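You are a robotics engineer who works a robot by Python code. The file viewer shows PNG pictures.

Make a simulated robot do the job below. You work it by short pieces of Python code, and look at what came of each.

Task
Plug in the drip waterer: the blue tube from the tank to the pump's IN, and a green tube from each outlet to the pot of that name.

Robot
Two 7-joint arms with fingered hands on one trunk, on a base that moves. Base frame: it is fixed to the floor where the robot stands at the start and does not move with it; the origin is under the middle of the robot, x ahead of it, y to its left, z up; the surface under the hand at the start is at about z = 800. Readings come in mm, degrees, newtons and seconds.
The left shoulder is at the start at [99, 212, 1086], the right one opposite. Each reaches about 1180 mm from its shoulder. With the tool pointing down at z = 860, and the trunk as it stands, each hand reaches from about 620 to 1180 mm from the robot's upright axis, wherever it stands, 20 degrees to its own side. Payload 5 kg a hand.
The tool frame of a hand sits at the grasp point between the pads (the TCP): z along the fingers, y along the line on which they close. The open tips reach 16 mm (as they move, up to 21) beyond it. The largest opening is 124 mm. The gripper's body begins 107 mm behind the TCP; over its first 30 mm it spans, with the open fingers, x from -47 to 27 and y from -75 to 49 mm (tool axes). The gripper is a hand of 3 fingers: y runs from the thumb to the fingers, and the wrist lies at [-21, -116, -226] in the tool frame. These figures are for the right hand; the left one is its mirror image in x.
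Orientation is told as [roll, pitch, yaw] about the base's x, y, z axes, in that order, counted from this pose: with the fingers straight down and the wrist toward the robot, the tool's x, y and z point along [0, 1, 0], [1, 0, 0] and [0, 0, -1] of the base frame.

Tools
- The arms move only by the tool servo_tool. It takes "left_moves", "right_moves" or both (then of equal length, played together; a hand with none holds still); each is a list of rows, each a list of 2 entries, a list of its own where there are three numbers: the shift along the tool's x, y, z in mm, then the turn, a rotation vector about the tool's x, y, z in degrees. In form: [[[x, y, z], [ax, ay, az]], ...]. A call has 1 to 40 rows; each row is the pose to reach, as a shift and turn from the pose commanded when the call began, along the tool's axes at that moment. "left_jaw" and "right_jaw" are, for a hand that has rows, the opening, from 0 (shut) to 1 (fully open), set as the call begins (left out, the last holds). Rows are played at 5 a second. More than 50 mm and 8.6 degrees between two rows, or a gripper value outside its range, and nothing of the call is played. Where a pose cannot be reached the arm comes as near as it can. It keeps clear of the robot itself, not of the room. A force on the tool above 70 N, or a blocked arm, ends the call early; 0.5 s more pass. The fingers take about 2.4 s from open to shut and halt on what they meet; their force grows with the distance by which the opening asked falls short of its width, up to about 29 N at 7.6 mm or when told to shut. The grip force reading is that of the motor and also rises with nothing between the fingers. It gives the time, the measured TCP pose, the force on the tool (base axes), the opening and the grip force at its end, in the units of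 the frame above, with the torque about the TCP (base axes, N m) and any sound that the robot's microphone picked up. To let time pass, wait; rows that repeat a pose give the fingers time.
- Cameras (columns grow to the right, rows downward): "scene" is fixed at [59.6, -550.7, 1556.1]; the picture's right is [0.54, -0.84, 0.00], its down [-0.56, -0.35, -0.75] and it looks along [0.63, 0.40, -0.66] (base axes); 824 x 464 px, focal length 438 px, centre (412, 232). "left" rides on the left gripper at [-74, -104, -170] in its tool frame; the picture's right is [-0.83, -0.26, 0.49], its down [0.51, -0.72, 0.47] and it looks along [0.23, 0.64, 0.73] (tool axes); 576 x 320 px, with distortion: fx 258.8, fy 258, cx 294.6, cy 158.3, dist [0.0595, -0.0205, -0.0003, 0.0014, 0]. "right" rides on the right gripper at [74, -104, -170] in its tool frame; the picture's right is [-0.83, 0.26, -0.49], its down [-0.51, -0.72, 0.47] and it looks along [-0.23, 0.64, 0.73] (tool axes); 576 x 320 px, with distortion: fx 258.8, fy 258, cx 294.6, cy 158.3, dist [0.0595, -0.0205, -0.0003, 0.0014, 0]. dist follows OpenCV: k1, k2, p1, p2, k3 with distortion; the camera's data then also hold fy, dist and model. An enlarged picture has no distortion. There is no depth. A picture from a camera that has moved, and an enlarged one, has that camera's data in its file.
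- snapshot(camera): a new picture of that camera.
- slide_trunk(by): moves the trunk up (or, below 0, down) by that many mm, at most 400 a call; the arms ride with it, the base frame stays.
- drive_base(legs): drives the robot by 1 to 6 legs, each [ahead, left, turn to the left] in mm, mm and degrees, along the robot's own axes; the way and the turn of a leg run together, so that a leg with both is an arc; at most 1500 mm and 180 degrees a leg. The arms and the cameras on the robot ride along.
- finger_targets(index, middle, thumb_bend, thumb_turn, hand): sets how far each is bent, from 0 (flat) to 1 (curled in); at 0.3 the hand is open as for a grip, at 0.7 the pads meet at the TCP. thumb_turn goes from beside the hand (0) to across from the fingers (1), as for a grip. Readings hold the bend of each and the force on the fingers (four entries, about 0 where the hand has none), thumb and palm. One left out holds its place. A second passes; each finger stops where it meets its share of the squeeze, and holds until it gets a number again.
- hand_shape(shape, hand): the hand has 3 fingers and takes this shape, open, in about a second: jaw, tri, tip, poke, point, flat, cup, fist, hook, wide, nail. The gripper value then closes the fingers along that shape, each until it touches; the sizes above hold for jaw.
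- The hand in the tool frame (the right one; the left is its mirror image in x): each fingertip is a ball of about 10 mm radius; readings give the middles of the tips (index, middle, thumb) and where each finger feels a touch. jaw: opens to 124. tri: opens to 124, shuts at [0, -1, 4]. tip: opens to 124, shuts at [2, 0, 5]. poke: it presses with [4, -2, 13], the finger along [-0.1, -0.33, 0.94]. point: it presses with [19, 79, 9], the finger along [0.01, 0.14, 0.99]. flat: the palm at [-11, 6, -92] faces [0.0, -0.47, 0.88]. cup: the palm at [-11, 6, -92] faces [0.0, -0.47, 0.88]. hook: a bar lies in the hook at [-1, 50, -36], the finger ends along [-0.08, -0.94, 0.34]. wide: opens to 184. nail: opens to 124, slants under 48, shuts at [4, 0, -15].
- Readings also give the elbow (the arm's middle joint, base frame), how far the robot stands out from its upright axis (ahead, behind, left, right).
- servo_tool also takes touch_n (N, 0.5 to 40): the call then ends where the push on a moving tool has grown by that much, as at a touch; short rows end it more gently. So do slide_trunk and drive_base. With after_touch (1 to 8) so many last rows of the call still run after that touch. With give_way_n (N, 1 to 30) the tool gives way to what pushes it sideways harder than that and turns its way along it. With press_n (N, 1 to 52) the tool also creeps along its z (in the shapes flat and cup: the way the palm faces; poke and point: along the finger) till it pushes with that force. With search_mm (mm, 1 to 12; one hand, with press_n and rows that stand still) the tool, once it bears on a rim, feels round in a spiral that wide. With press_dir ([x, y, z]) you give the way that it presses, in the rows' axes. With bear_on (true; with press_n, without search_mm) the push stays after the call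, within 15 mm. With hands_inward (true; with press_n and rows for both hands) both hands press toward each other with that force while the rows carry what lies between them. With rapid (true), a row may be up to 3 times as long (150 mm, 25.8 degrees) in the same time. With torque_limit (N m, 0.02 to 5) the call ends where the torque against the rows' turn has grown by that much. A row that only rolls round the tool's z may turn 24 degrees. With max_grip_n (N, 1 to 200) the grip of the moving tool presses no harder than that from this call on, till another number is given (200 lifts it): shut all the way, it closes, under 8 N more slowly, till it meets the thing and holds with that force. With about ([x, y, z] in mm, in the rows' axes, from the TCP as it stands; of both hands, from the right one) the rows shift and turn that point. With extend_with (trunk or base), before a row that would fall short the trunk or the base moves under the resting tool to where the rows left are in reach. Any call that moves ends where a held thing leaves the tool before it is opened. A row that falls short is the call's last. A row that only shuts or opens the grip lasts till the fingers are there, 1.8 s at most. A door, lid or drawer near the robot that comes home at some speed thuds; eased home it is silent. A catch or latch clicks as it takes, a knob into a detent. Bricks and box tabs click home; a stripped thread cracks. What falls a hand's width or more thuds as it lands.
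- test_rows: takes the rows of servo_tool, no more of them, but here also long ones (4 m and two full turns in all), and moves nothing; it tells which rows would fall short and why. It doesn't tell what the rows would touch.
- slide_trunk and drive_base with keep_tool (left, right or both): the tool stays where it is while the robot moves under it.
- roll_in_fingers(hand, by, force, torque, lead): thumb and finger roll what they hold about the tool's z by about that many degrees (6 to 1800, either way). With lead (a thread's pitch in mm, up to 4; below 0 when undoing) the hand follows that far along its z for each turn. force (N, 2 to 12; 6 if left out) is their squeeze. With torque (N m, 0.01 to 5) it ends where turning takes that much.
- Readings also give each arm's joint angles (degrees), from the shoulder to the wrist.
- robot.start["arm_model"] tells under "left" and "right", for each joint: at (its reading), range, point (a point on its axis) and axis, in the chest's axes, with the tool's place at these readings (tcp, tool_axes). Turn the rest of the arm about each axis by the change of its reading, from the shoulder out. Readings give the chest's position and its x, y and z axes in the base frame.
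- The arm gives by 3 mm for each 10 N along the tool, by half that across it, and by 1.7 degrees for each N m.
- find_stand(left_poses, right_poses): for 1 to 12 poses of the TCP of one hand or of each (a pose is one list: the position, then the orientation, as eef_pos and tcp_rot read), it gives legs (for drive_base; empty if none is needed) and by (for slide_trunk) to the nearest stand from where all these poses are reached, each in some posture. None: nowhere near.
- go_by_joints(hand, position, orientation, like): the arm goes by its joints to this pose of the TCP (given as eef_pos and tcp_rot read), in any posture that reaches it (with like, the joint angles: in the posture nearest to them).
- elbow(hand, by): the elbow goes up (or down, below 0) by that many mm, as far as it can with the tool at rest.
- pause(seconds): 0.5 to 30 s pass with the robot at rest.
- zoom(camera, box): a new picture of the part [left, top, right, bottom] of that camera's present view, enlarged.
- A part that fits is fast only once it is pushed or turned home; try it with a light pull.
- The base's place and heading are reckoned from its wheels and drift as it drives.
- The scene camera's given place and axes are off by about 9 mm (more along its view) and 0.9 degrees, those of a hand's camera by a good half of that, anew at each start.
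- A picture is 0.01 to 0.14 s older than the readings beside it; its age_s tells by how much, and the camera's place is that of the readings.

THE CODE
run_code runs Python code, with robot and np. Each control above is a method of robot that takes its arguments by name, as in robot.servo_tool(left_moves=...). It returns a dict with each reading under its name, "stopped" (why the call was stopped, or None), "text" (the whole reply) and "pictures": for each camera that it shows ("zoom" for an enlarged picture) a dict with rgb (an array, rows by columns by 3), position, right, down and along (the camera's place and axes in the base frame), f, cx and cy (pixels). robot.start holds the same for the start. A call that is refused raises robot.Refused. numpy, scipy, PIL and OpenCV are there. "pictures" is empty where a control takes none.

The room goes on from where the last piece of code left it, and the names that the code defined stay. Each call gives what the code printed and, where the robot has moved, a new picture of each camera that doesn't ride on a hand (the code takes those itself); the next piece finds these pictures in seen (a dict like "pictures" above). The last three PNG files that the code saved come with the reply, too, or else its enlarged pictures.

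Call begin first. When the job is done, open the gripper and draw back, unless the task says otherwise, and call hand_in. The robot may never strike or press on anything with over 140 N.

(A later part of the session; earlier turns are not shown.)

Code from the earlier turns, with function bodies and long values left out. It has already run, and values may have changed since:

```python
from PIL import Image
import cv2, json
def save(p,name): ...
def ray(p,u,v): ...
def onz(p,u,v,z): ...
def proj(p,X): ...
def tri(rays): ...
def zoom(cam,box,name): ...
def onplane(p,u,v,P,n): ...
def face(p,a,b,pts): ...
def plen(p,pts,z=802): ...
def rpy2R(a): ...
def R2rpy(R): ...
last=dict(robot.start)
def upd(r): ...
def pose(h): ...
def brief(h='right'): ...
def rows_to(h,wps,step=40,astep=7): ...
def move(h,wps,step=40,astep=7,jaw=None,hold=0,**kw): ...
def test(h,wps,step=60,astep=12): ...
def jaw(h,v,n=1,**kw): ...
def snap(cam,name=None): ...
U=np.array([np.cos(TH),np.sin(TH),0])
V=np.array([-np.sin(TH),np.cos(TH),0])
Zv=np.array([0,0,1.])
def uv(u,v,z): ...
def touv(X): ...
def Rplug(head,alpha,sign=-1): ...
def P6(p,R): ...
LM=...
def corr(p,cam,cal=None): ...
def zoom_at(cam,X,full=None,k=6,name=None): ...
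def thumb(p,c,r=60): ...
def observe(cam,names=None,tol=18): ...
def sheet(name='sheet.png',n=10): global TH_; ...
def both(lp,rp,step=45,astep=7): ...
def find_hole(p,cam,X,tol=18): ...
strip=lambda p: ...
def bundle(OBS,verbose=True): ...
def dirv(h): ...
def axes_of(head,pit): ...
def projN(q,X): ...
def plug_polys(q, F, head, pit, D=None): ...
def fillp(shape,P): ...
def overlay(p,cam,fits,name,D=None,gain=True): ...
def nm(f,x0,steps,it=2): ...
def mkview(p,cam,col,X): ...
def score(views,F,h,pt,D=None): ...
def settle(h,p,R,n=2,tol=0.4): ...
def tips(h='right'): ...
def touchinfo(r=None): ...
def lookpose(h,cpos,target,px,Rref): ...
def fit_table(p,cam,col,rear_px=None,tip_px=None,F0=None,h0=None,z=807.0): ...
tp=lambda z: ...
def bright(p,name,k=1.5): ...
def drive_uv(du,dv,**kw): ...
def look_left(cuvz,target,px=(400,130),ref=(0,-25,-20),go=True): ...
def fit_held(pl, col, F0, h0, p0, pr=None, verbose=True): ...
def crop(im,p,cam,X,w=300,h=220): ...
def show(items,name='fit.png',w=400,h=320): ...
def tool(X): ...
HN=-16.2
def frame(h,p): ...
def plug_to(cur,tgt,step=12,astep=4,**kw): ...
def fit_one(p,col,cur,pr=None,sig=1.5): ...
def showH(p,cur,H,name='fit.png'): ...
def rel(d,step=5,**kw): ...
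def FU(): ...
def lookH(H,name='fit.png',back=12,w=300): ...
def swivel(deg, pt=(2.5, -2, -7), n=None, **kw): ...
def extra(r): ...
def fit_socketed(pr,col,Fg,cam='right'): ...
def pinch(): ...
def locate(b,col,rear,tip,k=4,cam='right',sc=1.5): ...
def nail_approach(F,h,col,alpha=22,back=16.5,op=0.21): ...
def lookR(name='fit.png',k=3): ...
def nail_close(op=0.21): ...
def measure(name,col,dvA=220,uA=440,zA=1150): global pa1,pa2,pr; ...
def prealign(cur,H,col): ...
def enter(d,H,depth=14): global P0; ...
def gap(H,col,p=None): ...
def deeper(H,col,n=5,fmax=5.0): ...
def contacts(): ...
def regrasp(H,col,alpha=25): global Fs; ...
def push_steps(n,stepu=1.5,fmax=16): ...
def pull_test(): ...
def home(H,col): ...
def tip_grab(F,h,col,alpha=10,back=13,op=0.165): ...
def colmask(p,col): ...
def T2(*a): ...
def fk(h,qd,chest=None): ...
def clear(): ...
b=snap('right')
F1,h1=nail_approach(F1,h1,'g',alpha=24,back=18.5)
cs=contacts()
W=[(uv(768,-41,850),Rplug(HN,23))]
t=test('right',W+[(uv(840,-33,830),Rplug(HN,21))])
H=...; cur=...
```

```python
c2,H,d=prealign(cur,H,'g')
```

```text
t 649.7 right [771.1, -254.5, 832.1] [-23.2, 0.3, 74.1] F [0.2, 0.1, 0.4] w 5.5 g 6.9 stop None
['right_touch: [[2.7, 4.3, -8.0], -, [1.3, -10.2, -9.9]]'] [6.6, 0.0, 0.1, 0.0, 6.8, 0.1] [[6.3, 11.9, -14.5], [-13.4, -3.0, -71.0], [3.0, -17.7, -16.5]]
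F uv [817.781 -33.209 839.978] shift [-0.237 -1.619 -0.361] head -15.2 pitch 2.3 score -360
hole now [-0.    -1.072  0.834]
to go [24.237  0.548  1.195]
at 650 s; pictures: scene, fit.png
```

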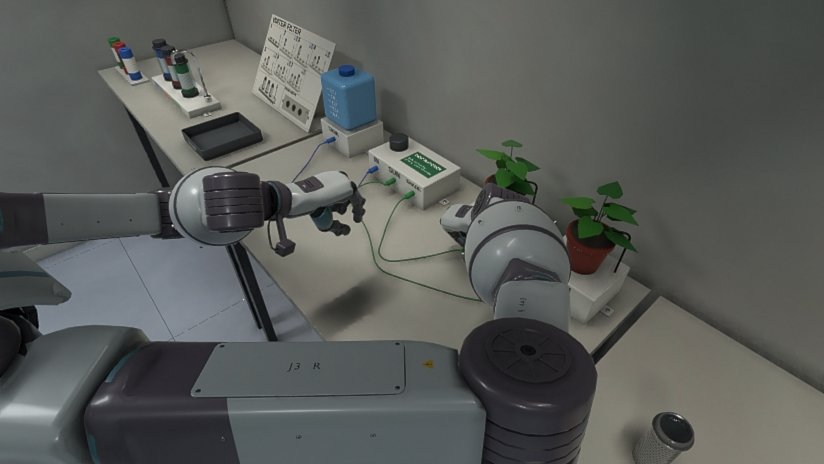

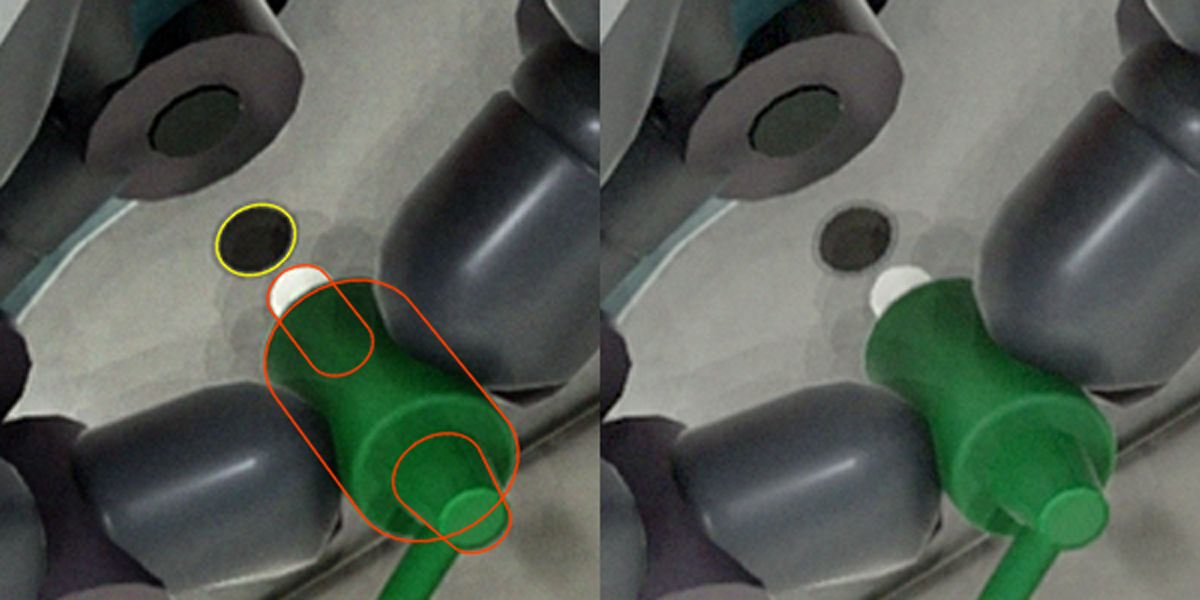

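```python
pa4=enter(d,H); g=gap(H,'g')
if g<12.3:
    deeper(H,'g'); pa4=lookH(H)
```

```text
t 650.5 right [775.8, -255.6, 834.8] [-23.2, 0.3, 74.1] F [-0.3, 0.1, 0.3] w 5.5 g 7.1 stop None
t 653.8 right [785.7, -259.3, 833.6] [-23.3, 0.3, 74.0] F [-1.4, -1.9, -0.3] w 4.9 g 13.8 stop stopped in row 14 (right hand): the force on the tool changed by as much as was asked; the commanded pose now lies on the row's line, as far along as the tool got
['right_touch: [[2.3, 4.5, -6.5], -, [0.0, -9.4, -7.3]]'] [11.5, 0.1, 0.1, 0.0, 12.7, 0.0] [[5.7, 11.8, -14.3], [-13.4, -3.0, -71.0], [3.0, -17.7, -16.5]]
t 654.9 right [786.0, -259.4, 833.7] [-23.3, 0.2, 74.0] F [-0.3, -0.4, -0.7] w 5.5 g 6.7 stop None
moved [15.675 -0.548  1.6  ] [-1.544 -0.636 -0.53 ]
['right_touch: [[2.8, 4.1, -8.4], -, [0.1, -9.6, -7.5]]'] [8.9, 0.1, 0.0, 0.1, 9.9, 0.1] [[7.1, 10.9, -14.3], [-13.4, -3.0, -71.0], [3.0, -17.7, -16.5]]
gap [-8.6 -0.6  1.2  2.1] -362
cmd 1.3 moved [ 1.4  0.7 -0.3] F [-2.8 -0.8  0.1] w 5.5 g 14.0 ['right_touch: [[1.0, 3.2, -7.1], -, [-1.0, -10.1, -7.5]]'] []
gap [-8.4  0.1  1.2  2. ] -362
cmd 1.3 moved [ 2.3 -0.3  0.2] F [-2.9 -0.5 -0.2] w 5.3 g 14.2 ['right_touch: [[1.8, 4.5, -7.6], -, [-0.6, -9.7, -7.5]]'] []
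gap [-6.4  0.   0.9  2.3] -363
cmd 1.3 moved [-0.9  0.  -0.2] F [-3.6 -1.4 -0.2] w 5.3 g 14.1 ['right_touch: [[0.2, 4.5, -7.1], -, [-0.9, -9.3, -6.7]]'] []
gap [-5.9  0.2  0.6  2.7] -363
cmd 1.3 moved [ 0.4 -0.4  0. ] F [-4.8  0.3 -0.2] w 5.3 g 13.5 ['right_touch: [[1.9, 3.9, -6.8], -, [-0.8, -10.4, -7.5]]'] []
gap [-5.2 -0.2  0.8  2.9] -364
at 659 s; pictures: scene, fit.png
```

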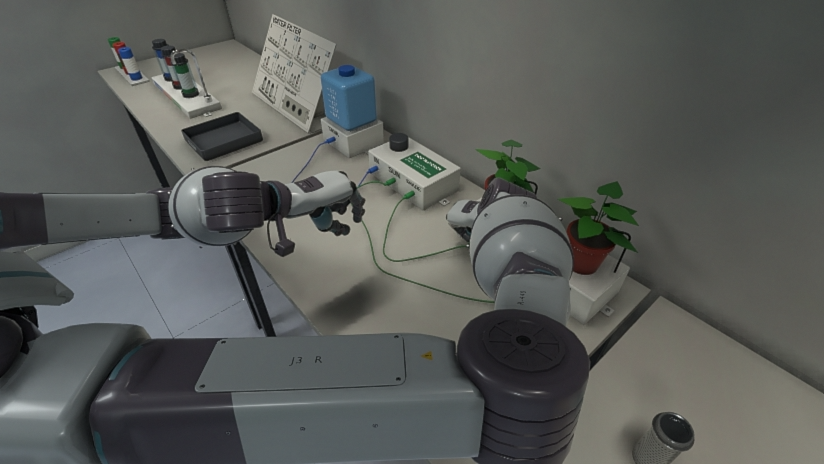

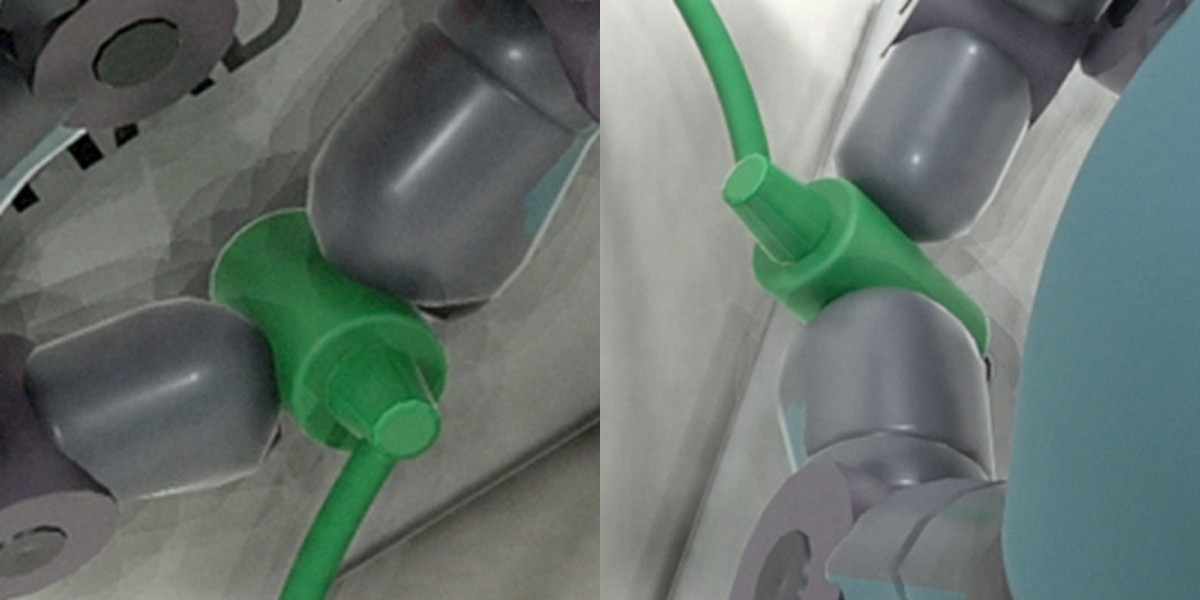

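```python
pa4=regrasp(H,'g',alpha=28)
```

```text
t 660.1 right [789.0, -260.2, 833.3] [-23.2, 0.3, 74.1] F [-3.1, 1.2, 0.7] w 5.3 g 13.9 stop None
['right_touch: [[1.2, 4.2, -7.2], -, [-1.2, -9.5, -6.9]]'] [13.5, 0.0, 0.0, 0.1, 13.3, 0.0] [[6.3, 10.0, -14.9], [-13.4, -3.0, -71.0], [3.4, -17.1, -16.0]]
axis pt [827.502 -32.375 838.994]
t 662.7 right [789.9, -258.9, 833.9] [-23.4, 0.4, 74.3] F [-1.0, 1.1, 0.1] w 23.5 g 0.1 stop None
[]
gap [-5.1 -0.2  0.7  3.2] -411
F uv [835.829 -32.039 838.994] [-7.672  0.336 -0.298  2.48 ] -359.9262885341195
t 663.7 right [773.4, -255.8, 876.6] [-23.6, 0.3, 74.1] F [-0.2, -0.2, -0.1] w 23.5 g 0.0 stop None
t 667.4 right [773.3, -255.1, 874.7] [-23.3, 0.3, 74.1] F [0.1, 0.5, 0.5] w 28.4 g 0.0 stop None
t 668.3 right [770.8, -257.6, 855.4] [-27.7, -0.1, 73.9] F [-0.1, 0.2, 0.0] w 28.4 g 0.1 stop None
t 669.6 right [778.9, -259.3, 843.8] [-28.3, -0.2, 74.0] F [1.1, 0.0, -0.4] w 28.4 g 0.1 stop None
[] [0.0, 0.0, 0.0, 0.1, 0.1, 0.1] [[1.6, 23.5, 5.2], [-13.4, -4.1, -56.9], [0.0, -24.8, 2.1]]
[[821.29   -8.176 838.545]
 [805.153 -36.048 900.237]
 [821.397 -56.488 841.864]]
t 672.0 right [779.1, -259.8, 844.2] [-28.4, -0.2, 73.9] F [-0.5, 0.3, 0.2] w 13.2 g 6.0 stop None
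['right_touch: [[2.6, 5.9, 4.9], -, [0.5, -7.8, 2.7]]'] [5.1, 0.0, 0.0, 0.0, 5.0, 0.0] [[3.0, 14.6, 4.4], [-13.2, -3.2, -71.5], [-0.6, -16.7, 2.5]]
[0.229 0.181 0.16 ]
gap [-5.2 -0.3  1.   3.4] -412
at 672 s; pictures: scene, fit.png
```

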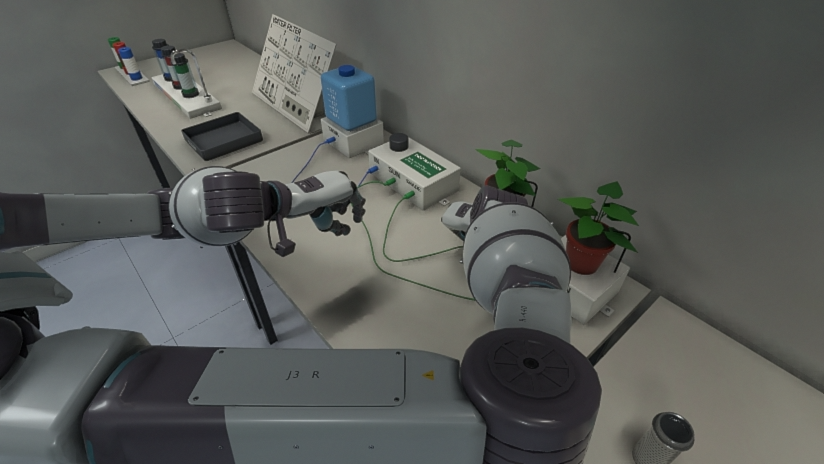

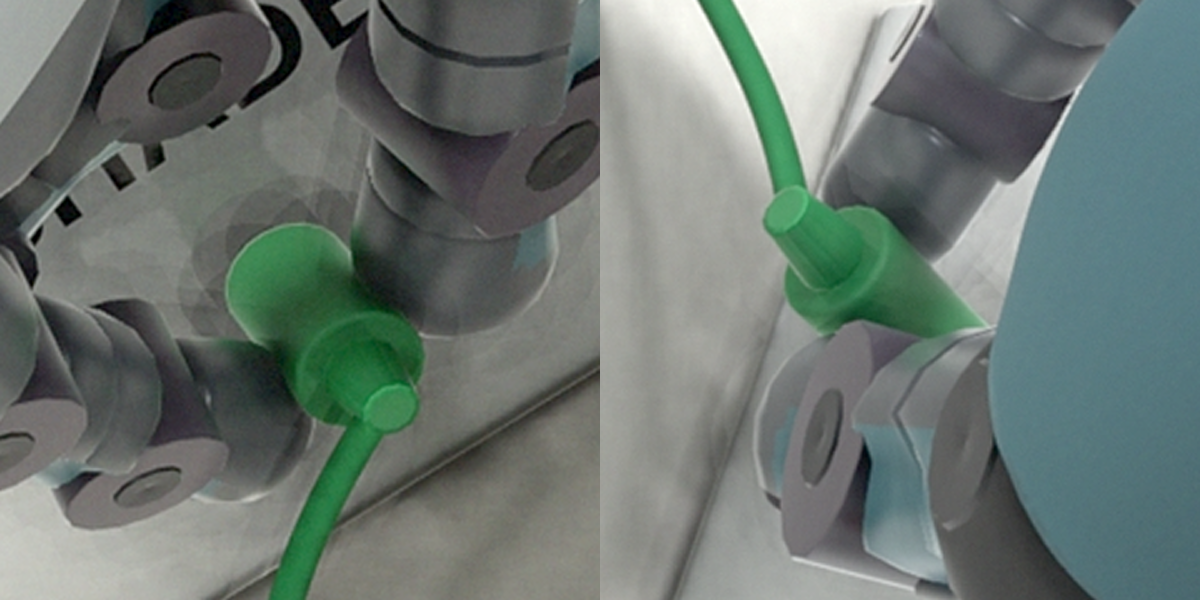

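```python
ok,pa4=home(H,'g'); print(ok)
```

```text
t 673.3 right [778.5, -260.2, 844.0] [-28.4, -0.1, 74.0] F [-0.2, -2.1, -0.2] w 10.0 g 29.0 stop None
['right_touch: [[2.7, 5.6, 4.0], -, [0.5, -8.0, 3.1]]'] [24.5, 0.0, 0.1, 0.0, 26.2, 0.0] [[3.1, 12.6, 4.7], [-13.2, -3.2, -71.5], [0.3, -16.2, 3.2]]
[ 0.576 -0.978  0.05 ]
cmd 1.5 moved [ 0.2  0.3 -0.5] F [-1.1 -2.5  1.1] w 10.0 g 29.2 ['right_touch: [[3.4, 5.7, 3.1], -, [0.9, -7.7, 1.8]]'] []
cmd 3.0 moved [-0.3 -0.1 -0.4] F [-4.3 -1.1  0.4] w 10.1 g 28.7 ['right_touch: [[3.6, 5.3, 4.7], -, [1.3, -8.2, 2.4]]'] []
cmd 4.5 moved [ 1.1 -0.2 -0.4] F [-6.  -0.9 -0. ] w 10.1 g 29.7 ['right_touch: [[4.0, 7.2, 5.7], -, [0.4, -8.8, 3.2]]'] []
cmd 6.0 moved [ 3.2  0.5 -0.7] F [-8.3 -0.5  0.1] w 10.0 g 28.8 ['right_touch: [[3.9, 7.3, 4.7], -, [1.8, -8.0, 2.8]]'] []
cmd 7.5 moved [ 3.4 -1.  -0.2] F [-10.1  -0.1   0.7] w 10.0 g 29.1 ['right_touch: [[3.9, 7.1, 5.2], -, [1.7, -8.3, 2.7]]'] []
cmd 9.0 moved [ 3.8  1.5 -1.1] F [-11.2  -0.9   1. ] w 10.0 g 28.6 ['right_touch: [[3.4, 7.5, 5.6], -, [1.8, -7.7, 2.6]]'] []
cmd 10.5 moved [6.4 0.7 0.1] F [-8.6 -0.3  0.1] w 10.0 g 29.1 ['right_touch: [[4.5, 6.5, 5.2], -, [2.0, -8.5, 3.2]]'] ['heard: snap']
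cmd 12.0 moved [7.6 0.2 0.2] F [-10.1   0.1   0.6] w 10.0 g 29.1 ['right_touch: [[3.8, 6.6, 5.1], -, [2.3, -7.9, 2.8]]'] []
cmd 13.5 moved [8.8 0.3 0.7] F [-13.8   0.1   0.9] w 10.5 g 28.6 ['right_touch: [[3.8, 6.9, 5.7], -, [2.2, -7.9, 2.5]]'] []
cmd 15.0 moved [8.8 0.4 0.8] F [-14.4  -0.5   0.6] w 10.5 g 29.2 ['right_touch: [[3.6, 7.3, 5.5], -, [1.9, -8.0, 2.4]]'] []
gap [-2.8  0.1 -0.2  2.7] -390
pull moved [-0.1 -0.  -0.1] F [-11.4  -0.2   0.7]
pull moved [-3.   0.1  0.9] F [-5.   0.3  0.8]
pull moved [-1.8  0.   0.2] F [ 0.1  1.7 -0.1]
pull moved [-2.  -0.3  0.1] F [ 1.3  2.4 -0. ]
pull moved [-2.  -0.2 -1.4] F [ 2.7  1.6 -0.1]
pull moved [-2.  -0.2 -1.4] F [3.3 1.5 0.3]
t 691.9 right [785.4, -262.0, 843.4] [-28.3, -0.1, 73.6] F [0.7, 2.0, 0.2] w 9.6 g 28.9 stop None
[0.403 2.127 0.27 ]
t 694.3 right [784.1, -263.6, 844.9] [-28.3, -0.2, 73.6] F [0.2, 0.0, -0.6] w 31.6 g 0.0 stop None
[]
gap [ 2.1 -0.6  1.6  2.5] -393
True
at 694 s; pictures: scene, fit.png
```

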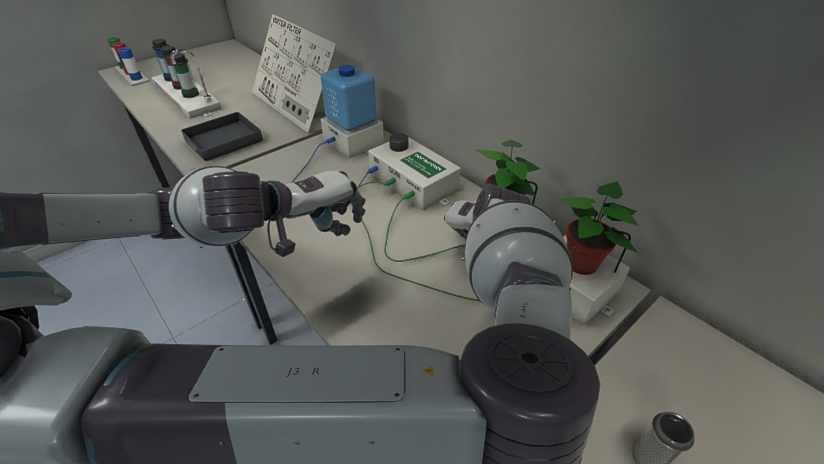

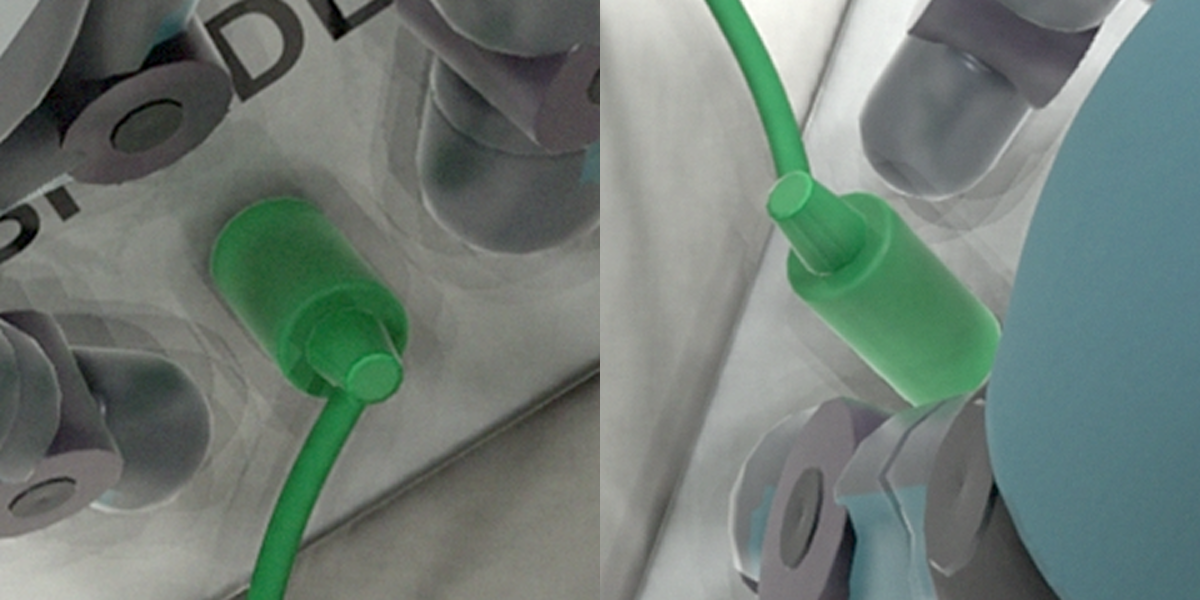

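```python
P,R=pose('right')
move('right',[(P-R[:,2]*20+Zv*20,None),(P-R[:,2]*50+Zv*20-U*30,None),(uv(680,-50,980),Rplug(-40,25))],step=15,astep=5)
look_left((280,480,1220),uv(720,100,850),px=(420,130),ref=(0,-23,-48))
rp,rR=lookpose('right',uv(775,-60,1340),uv(840,330,838),(170,130),rpy2R([0,0,60])); print(touv(rp),R2rpy(rR))
W=[(uv(680,-30,1200),rR),(rp,rR)]
t=test('right',W)
if 'every row' in t['text'] and touv(rp)[2]>1150 and touv(rp)[0]<900:
    move('right',W,step=30,astep=6)
    b=snap('right'); bright(b,'r.png')
```

```text
t 697.8 right [640.9, -236.2, 979.6] [-24.9, 0.1, 50.2] F [0.8, 0.6, -0.2] w 31.5 g 0.0 stop None
left tcp uv [ 462.861  471.286 1110.035] [  2.238 -24.284 -45.366]
t 701.0 left [576.0, 324.3, 1109.6] [2.6, -24.2, -45.4] F [0.6, 0.4, 0.4] w 11.1 g 0.0 stop None
[ 900.381   21.422 1190.582] [-6.632 -5.539 54.594]
every row is in reach
right fingertips at the last pose, as now bent (base frame): [[883.0, -209.0, 1188.0], [869.0, -242.0, 1248.0], [855.0, -252.0, 1184.0]]
at 701 s; pictures: scene
```

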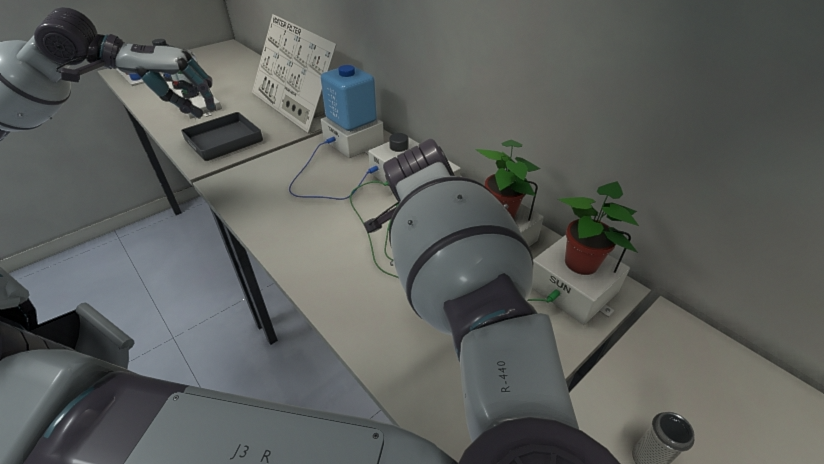

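```python
rp,rR=lookpose('right',uv(760,-60,1340),uv(835,300,838),(170,130),rpy2R([0,0,65])); print(touv(rp),R2rpy(rR))
W=[(uv(680,-30,1200),rR),(rp,rR)]
t=test('right',W)
def seats(names,out):
    b=snap('right'); ims=[]
    for n in names:
        X=LM[n].copy(); X[2]=838; X=X-U*22+V*5; p=zoom_at('right',X,b,k=6)
        if p is None: print(n,'not in view'); continue
        im=cv2.resize(crop(bright(p,None),p,'right',X,300,300),(400,400),interpolation=cv2.INTER_CUBIC); cv2.putText(im,n,(5,25),0,0.8,(255,0,0),2); ims.append(im)
    Image.fromarray(np.hstack(ims)).save(out); return b
if 'every row' in t['text'] and touv(rp)[2]>1150 and touv(rp)[0]<900:
    move('right',W,step=30,astep=6)
    b=seats(['TANK','IN','SUN','SHADE'],'seats.png'); bright(b,'r.png')
```

```text
[ 890.205   20.421 1194.21 ] [-10.601  -4.019  57.541]
every row is in reach
right fingertips at the last pose, as now bent (base frame): [[872.0, -207.0, 1191.0], [857.0, -237.0, 1252.0], [846.0, -251.0, 1189.0]]
t 705.3 right [861.2, -228.5, 1193.6] [-11.0, -3.9, 57.5] F [0.2, 0.0, 0.4] w 31.5 g 0.1 stop None
at 705 s; pictures: scene, seats.png, r.png
```

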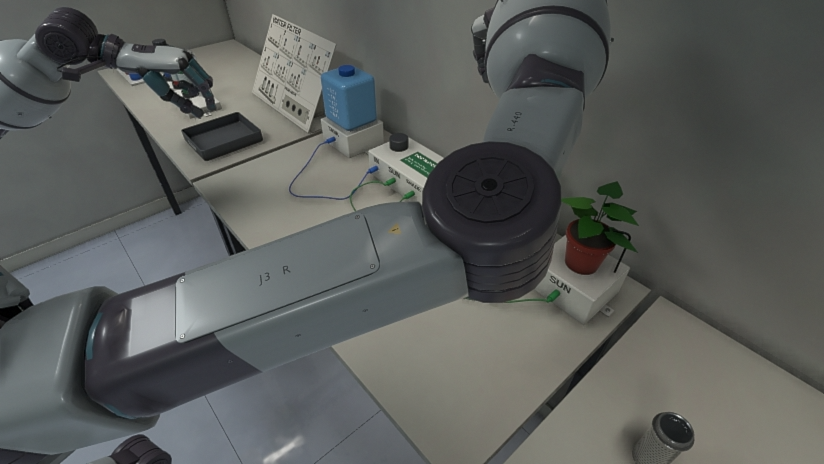

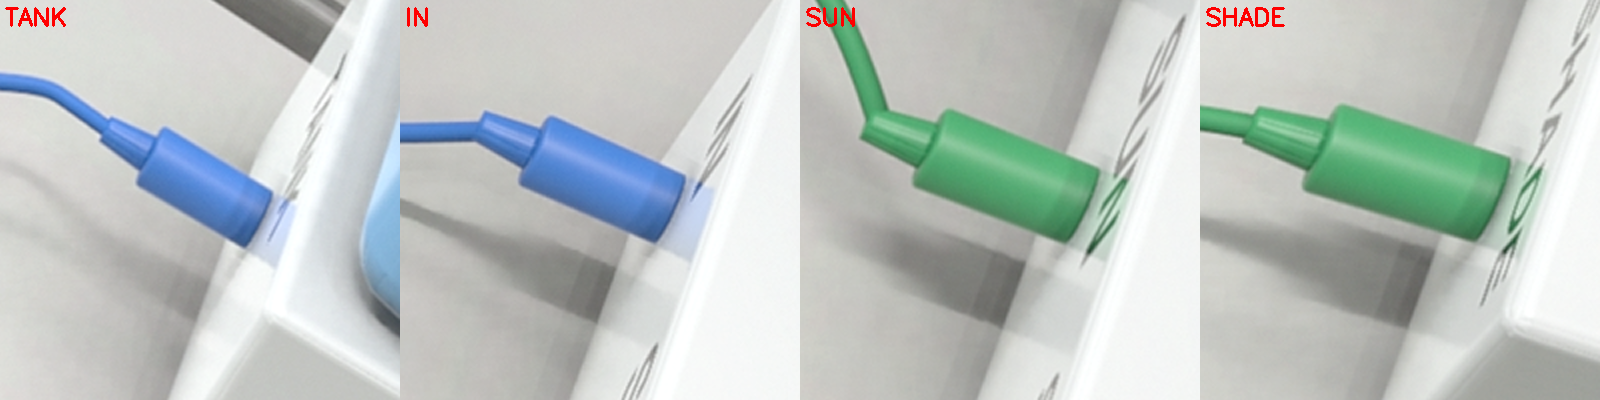

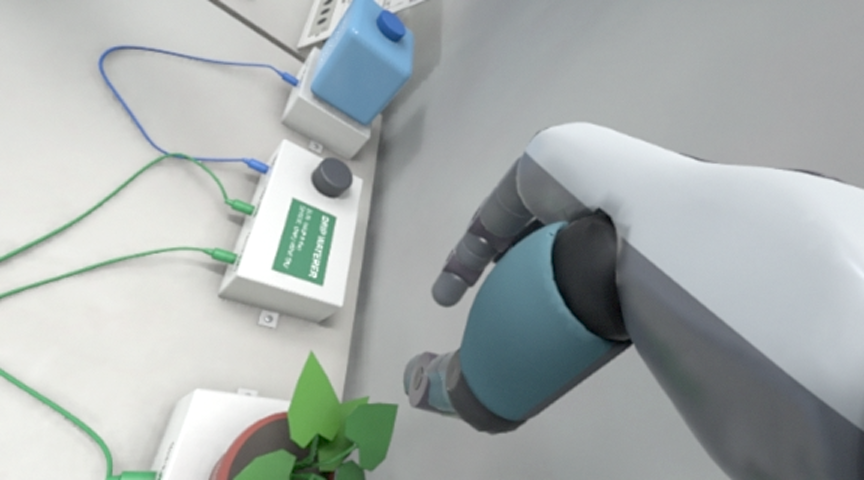

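```python
P,R=pose('right'); W=[(P-V*380-U*10+Zv*10,None)]
t=test('right',W)
if 'every row' in t['text']:
    move('right',W,step=30)
    b=seats(['SHADEpot','SUNpot'],'seats.png'); bright(b,'r.png')
```

```text
every row is in reach
right fingertips at the last pose, as now bent (base frame): [[757.0, -569.0, 1200.0], [741.0, -599.0, 1261.0], [731.0, -613.0, 1198.0]]
t 709.1 right [744.2, -591.1, 1203.9] [-10.9, -3.8, 57.4] F [-0.3, -0.6, -0.2] w 31.5 g 0.1 stop None
at 709 s; pictures: scene, seats.png, r.png
```

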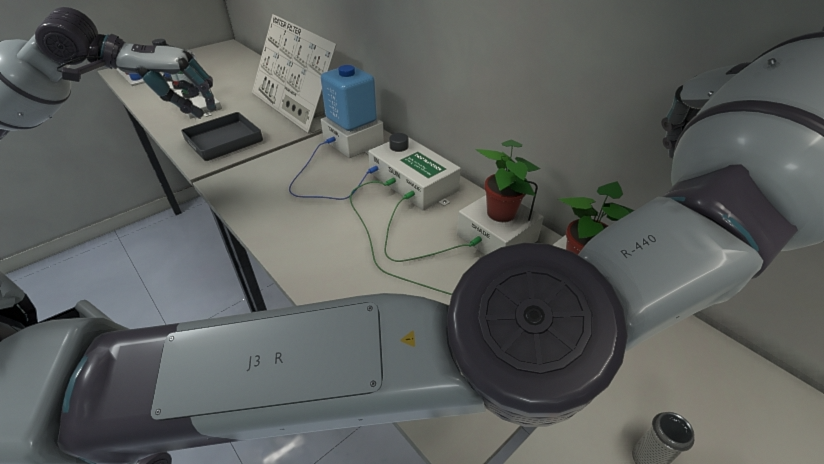

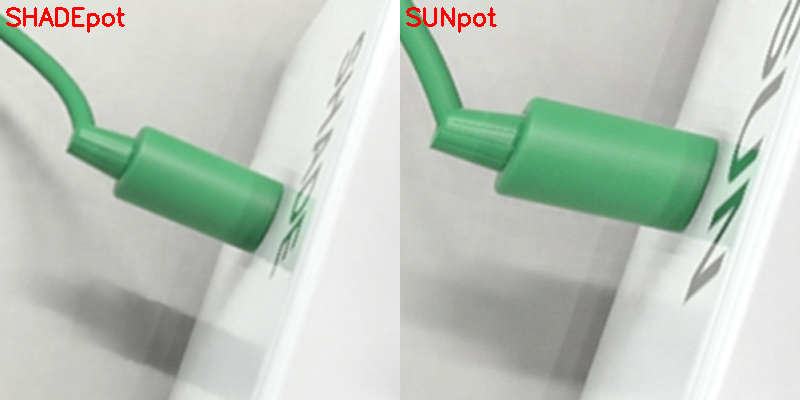

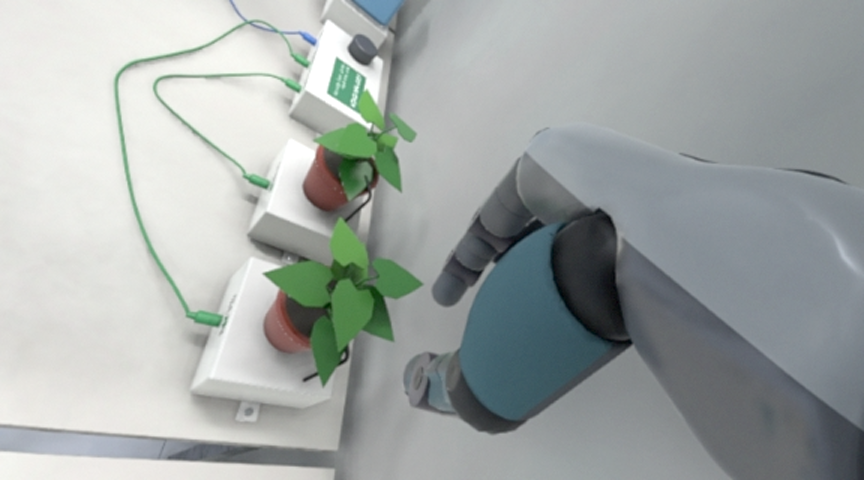

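```python
W=[(uv(620,-250,1180),rpy2R([0,-5,10]))]
t=test('right',W)
if 'every row' in t['text']: move('right',W,step=35,astep=7)
r=drive_uv(-250,150)
for h in ['left','right']:
    upd(robot.hand_shape(shape='jaw',hand=h)); jaw(h,1.0,3)
upd(robot.pause(seconds=3))
Zf=zoom('scene',[270,50,670,340],'final.png'); bright(snap('left'),'l.png');
```

```text
every row is in reach
right fingertips at the last pose, as now bent (base frame): [[550.0, -407.0, 1177.0], [519.0, -428.0, 1237.0], [500.0, -418.0, 1174.0]]
t 711.3 right [525.7, -413.6, 1180.1] [0.1, -5.2, 10.0] F [-0.7, 0.2, -0.6] w 31.5 g 0.0 stop None
base [-332.892  221.418] -0.1 None
t 715.7 left [373.3, 537.5, 1109.9] [2.2, -24.1, -45.2] F [-0.1, 0.9, 0.2] w 116.7 g 0.1 stop None
t 717.7 right [324.0, -200.1, 1181.0] [0.2, -5.0, 10.3] F [0.3, 0.4, 0.2] w 123.7 g 0.1 stop None
at 722 s; pictures: scene, final.png, l.png
```

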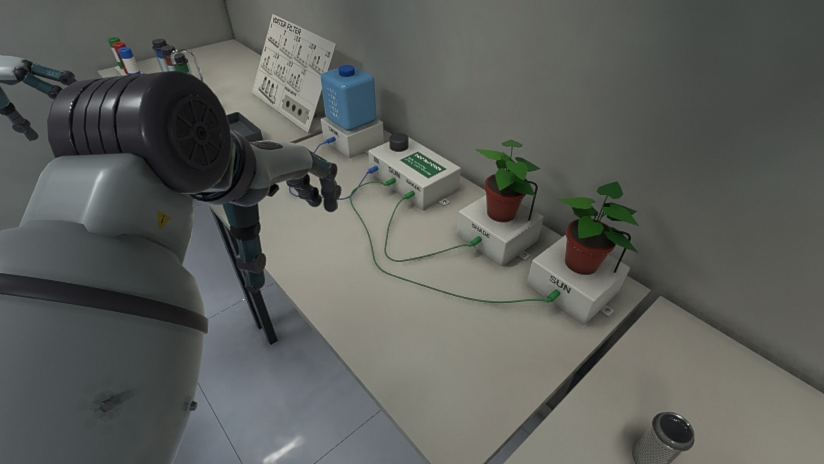

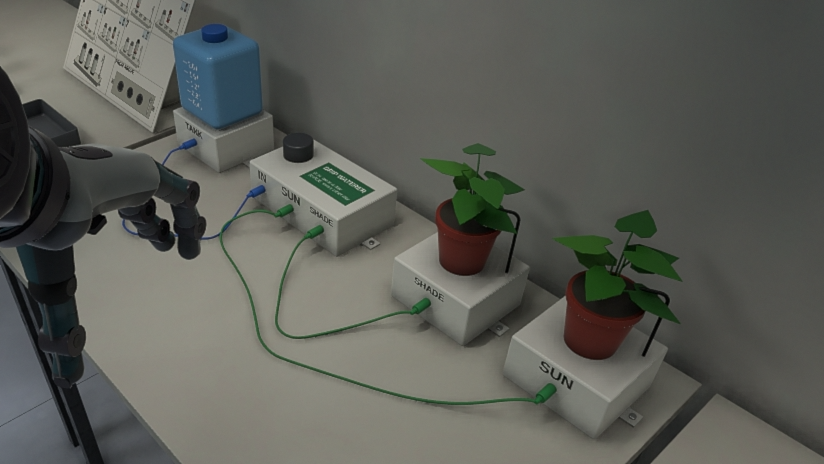

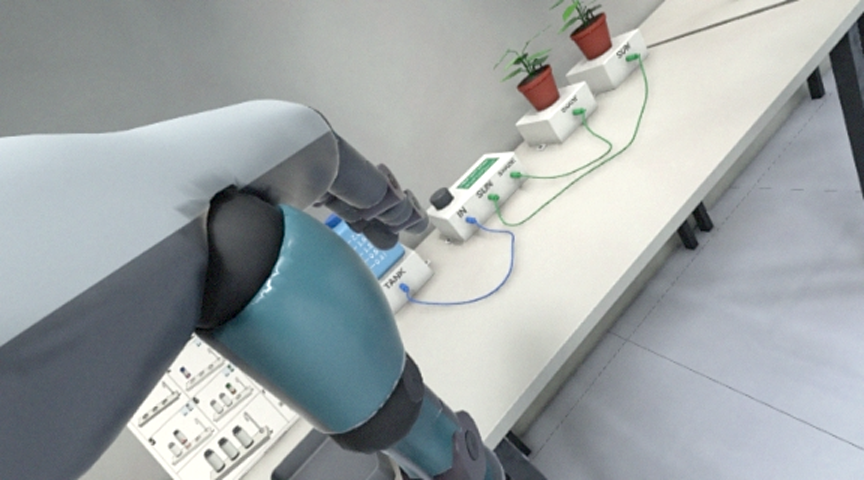

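Request:
hand_in()

```text
Handed in.
```

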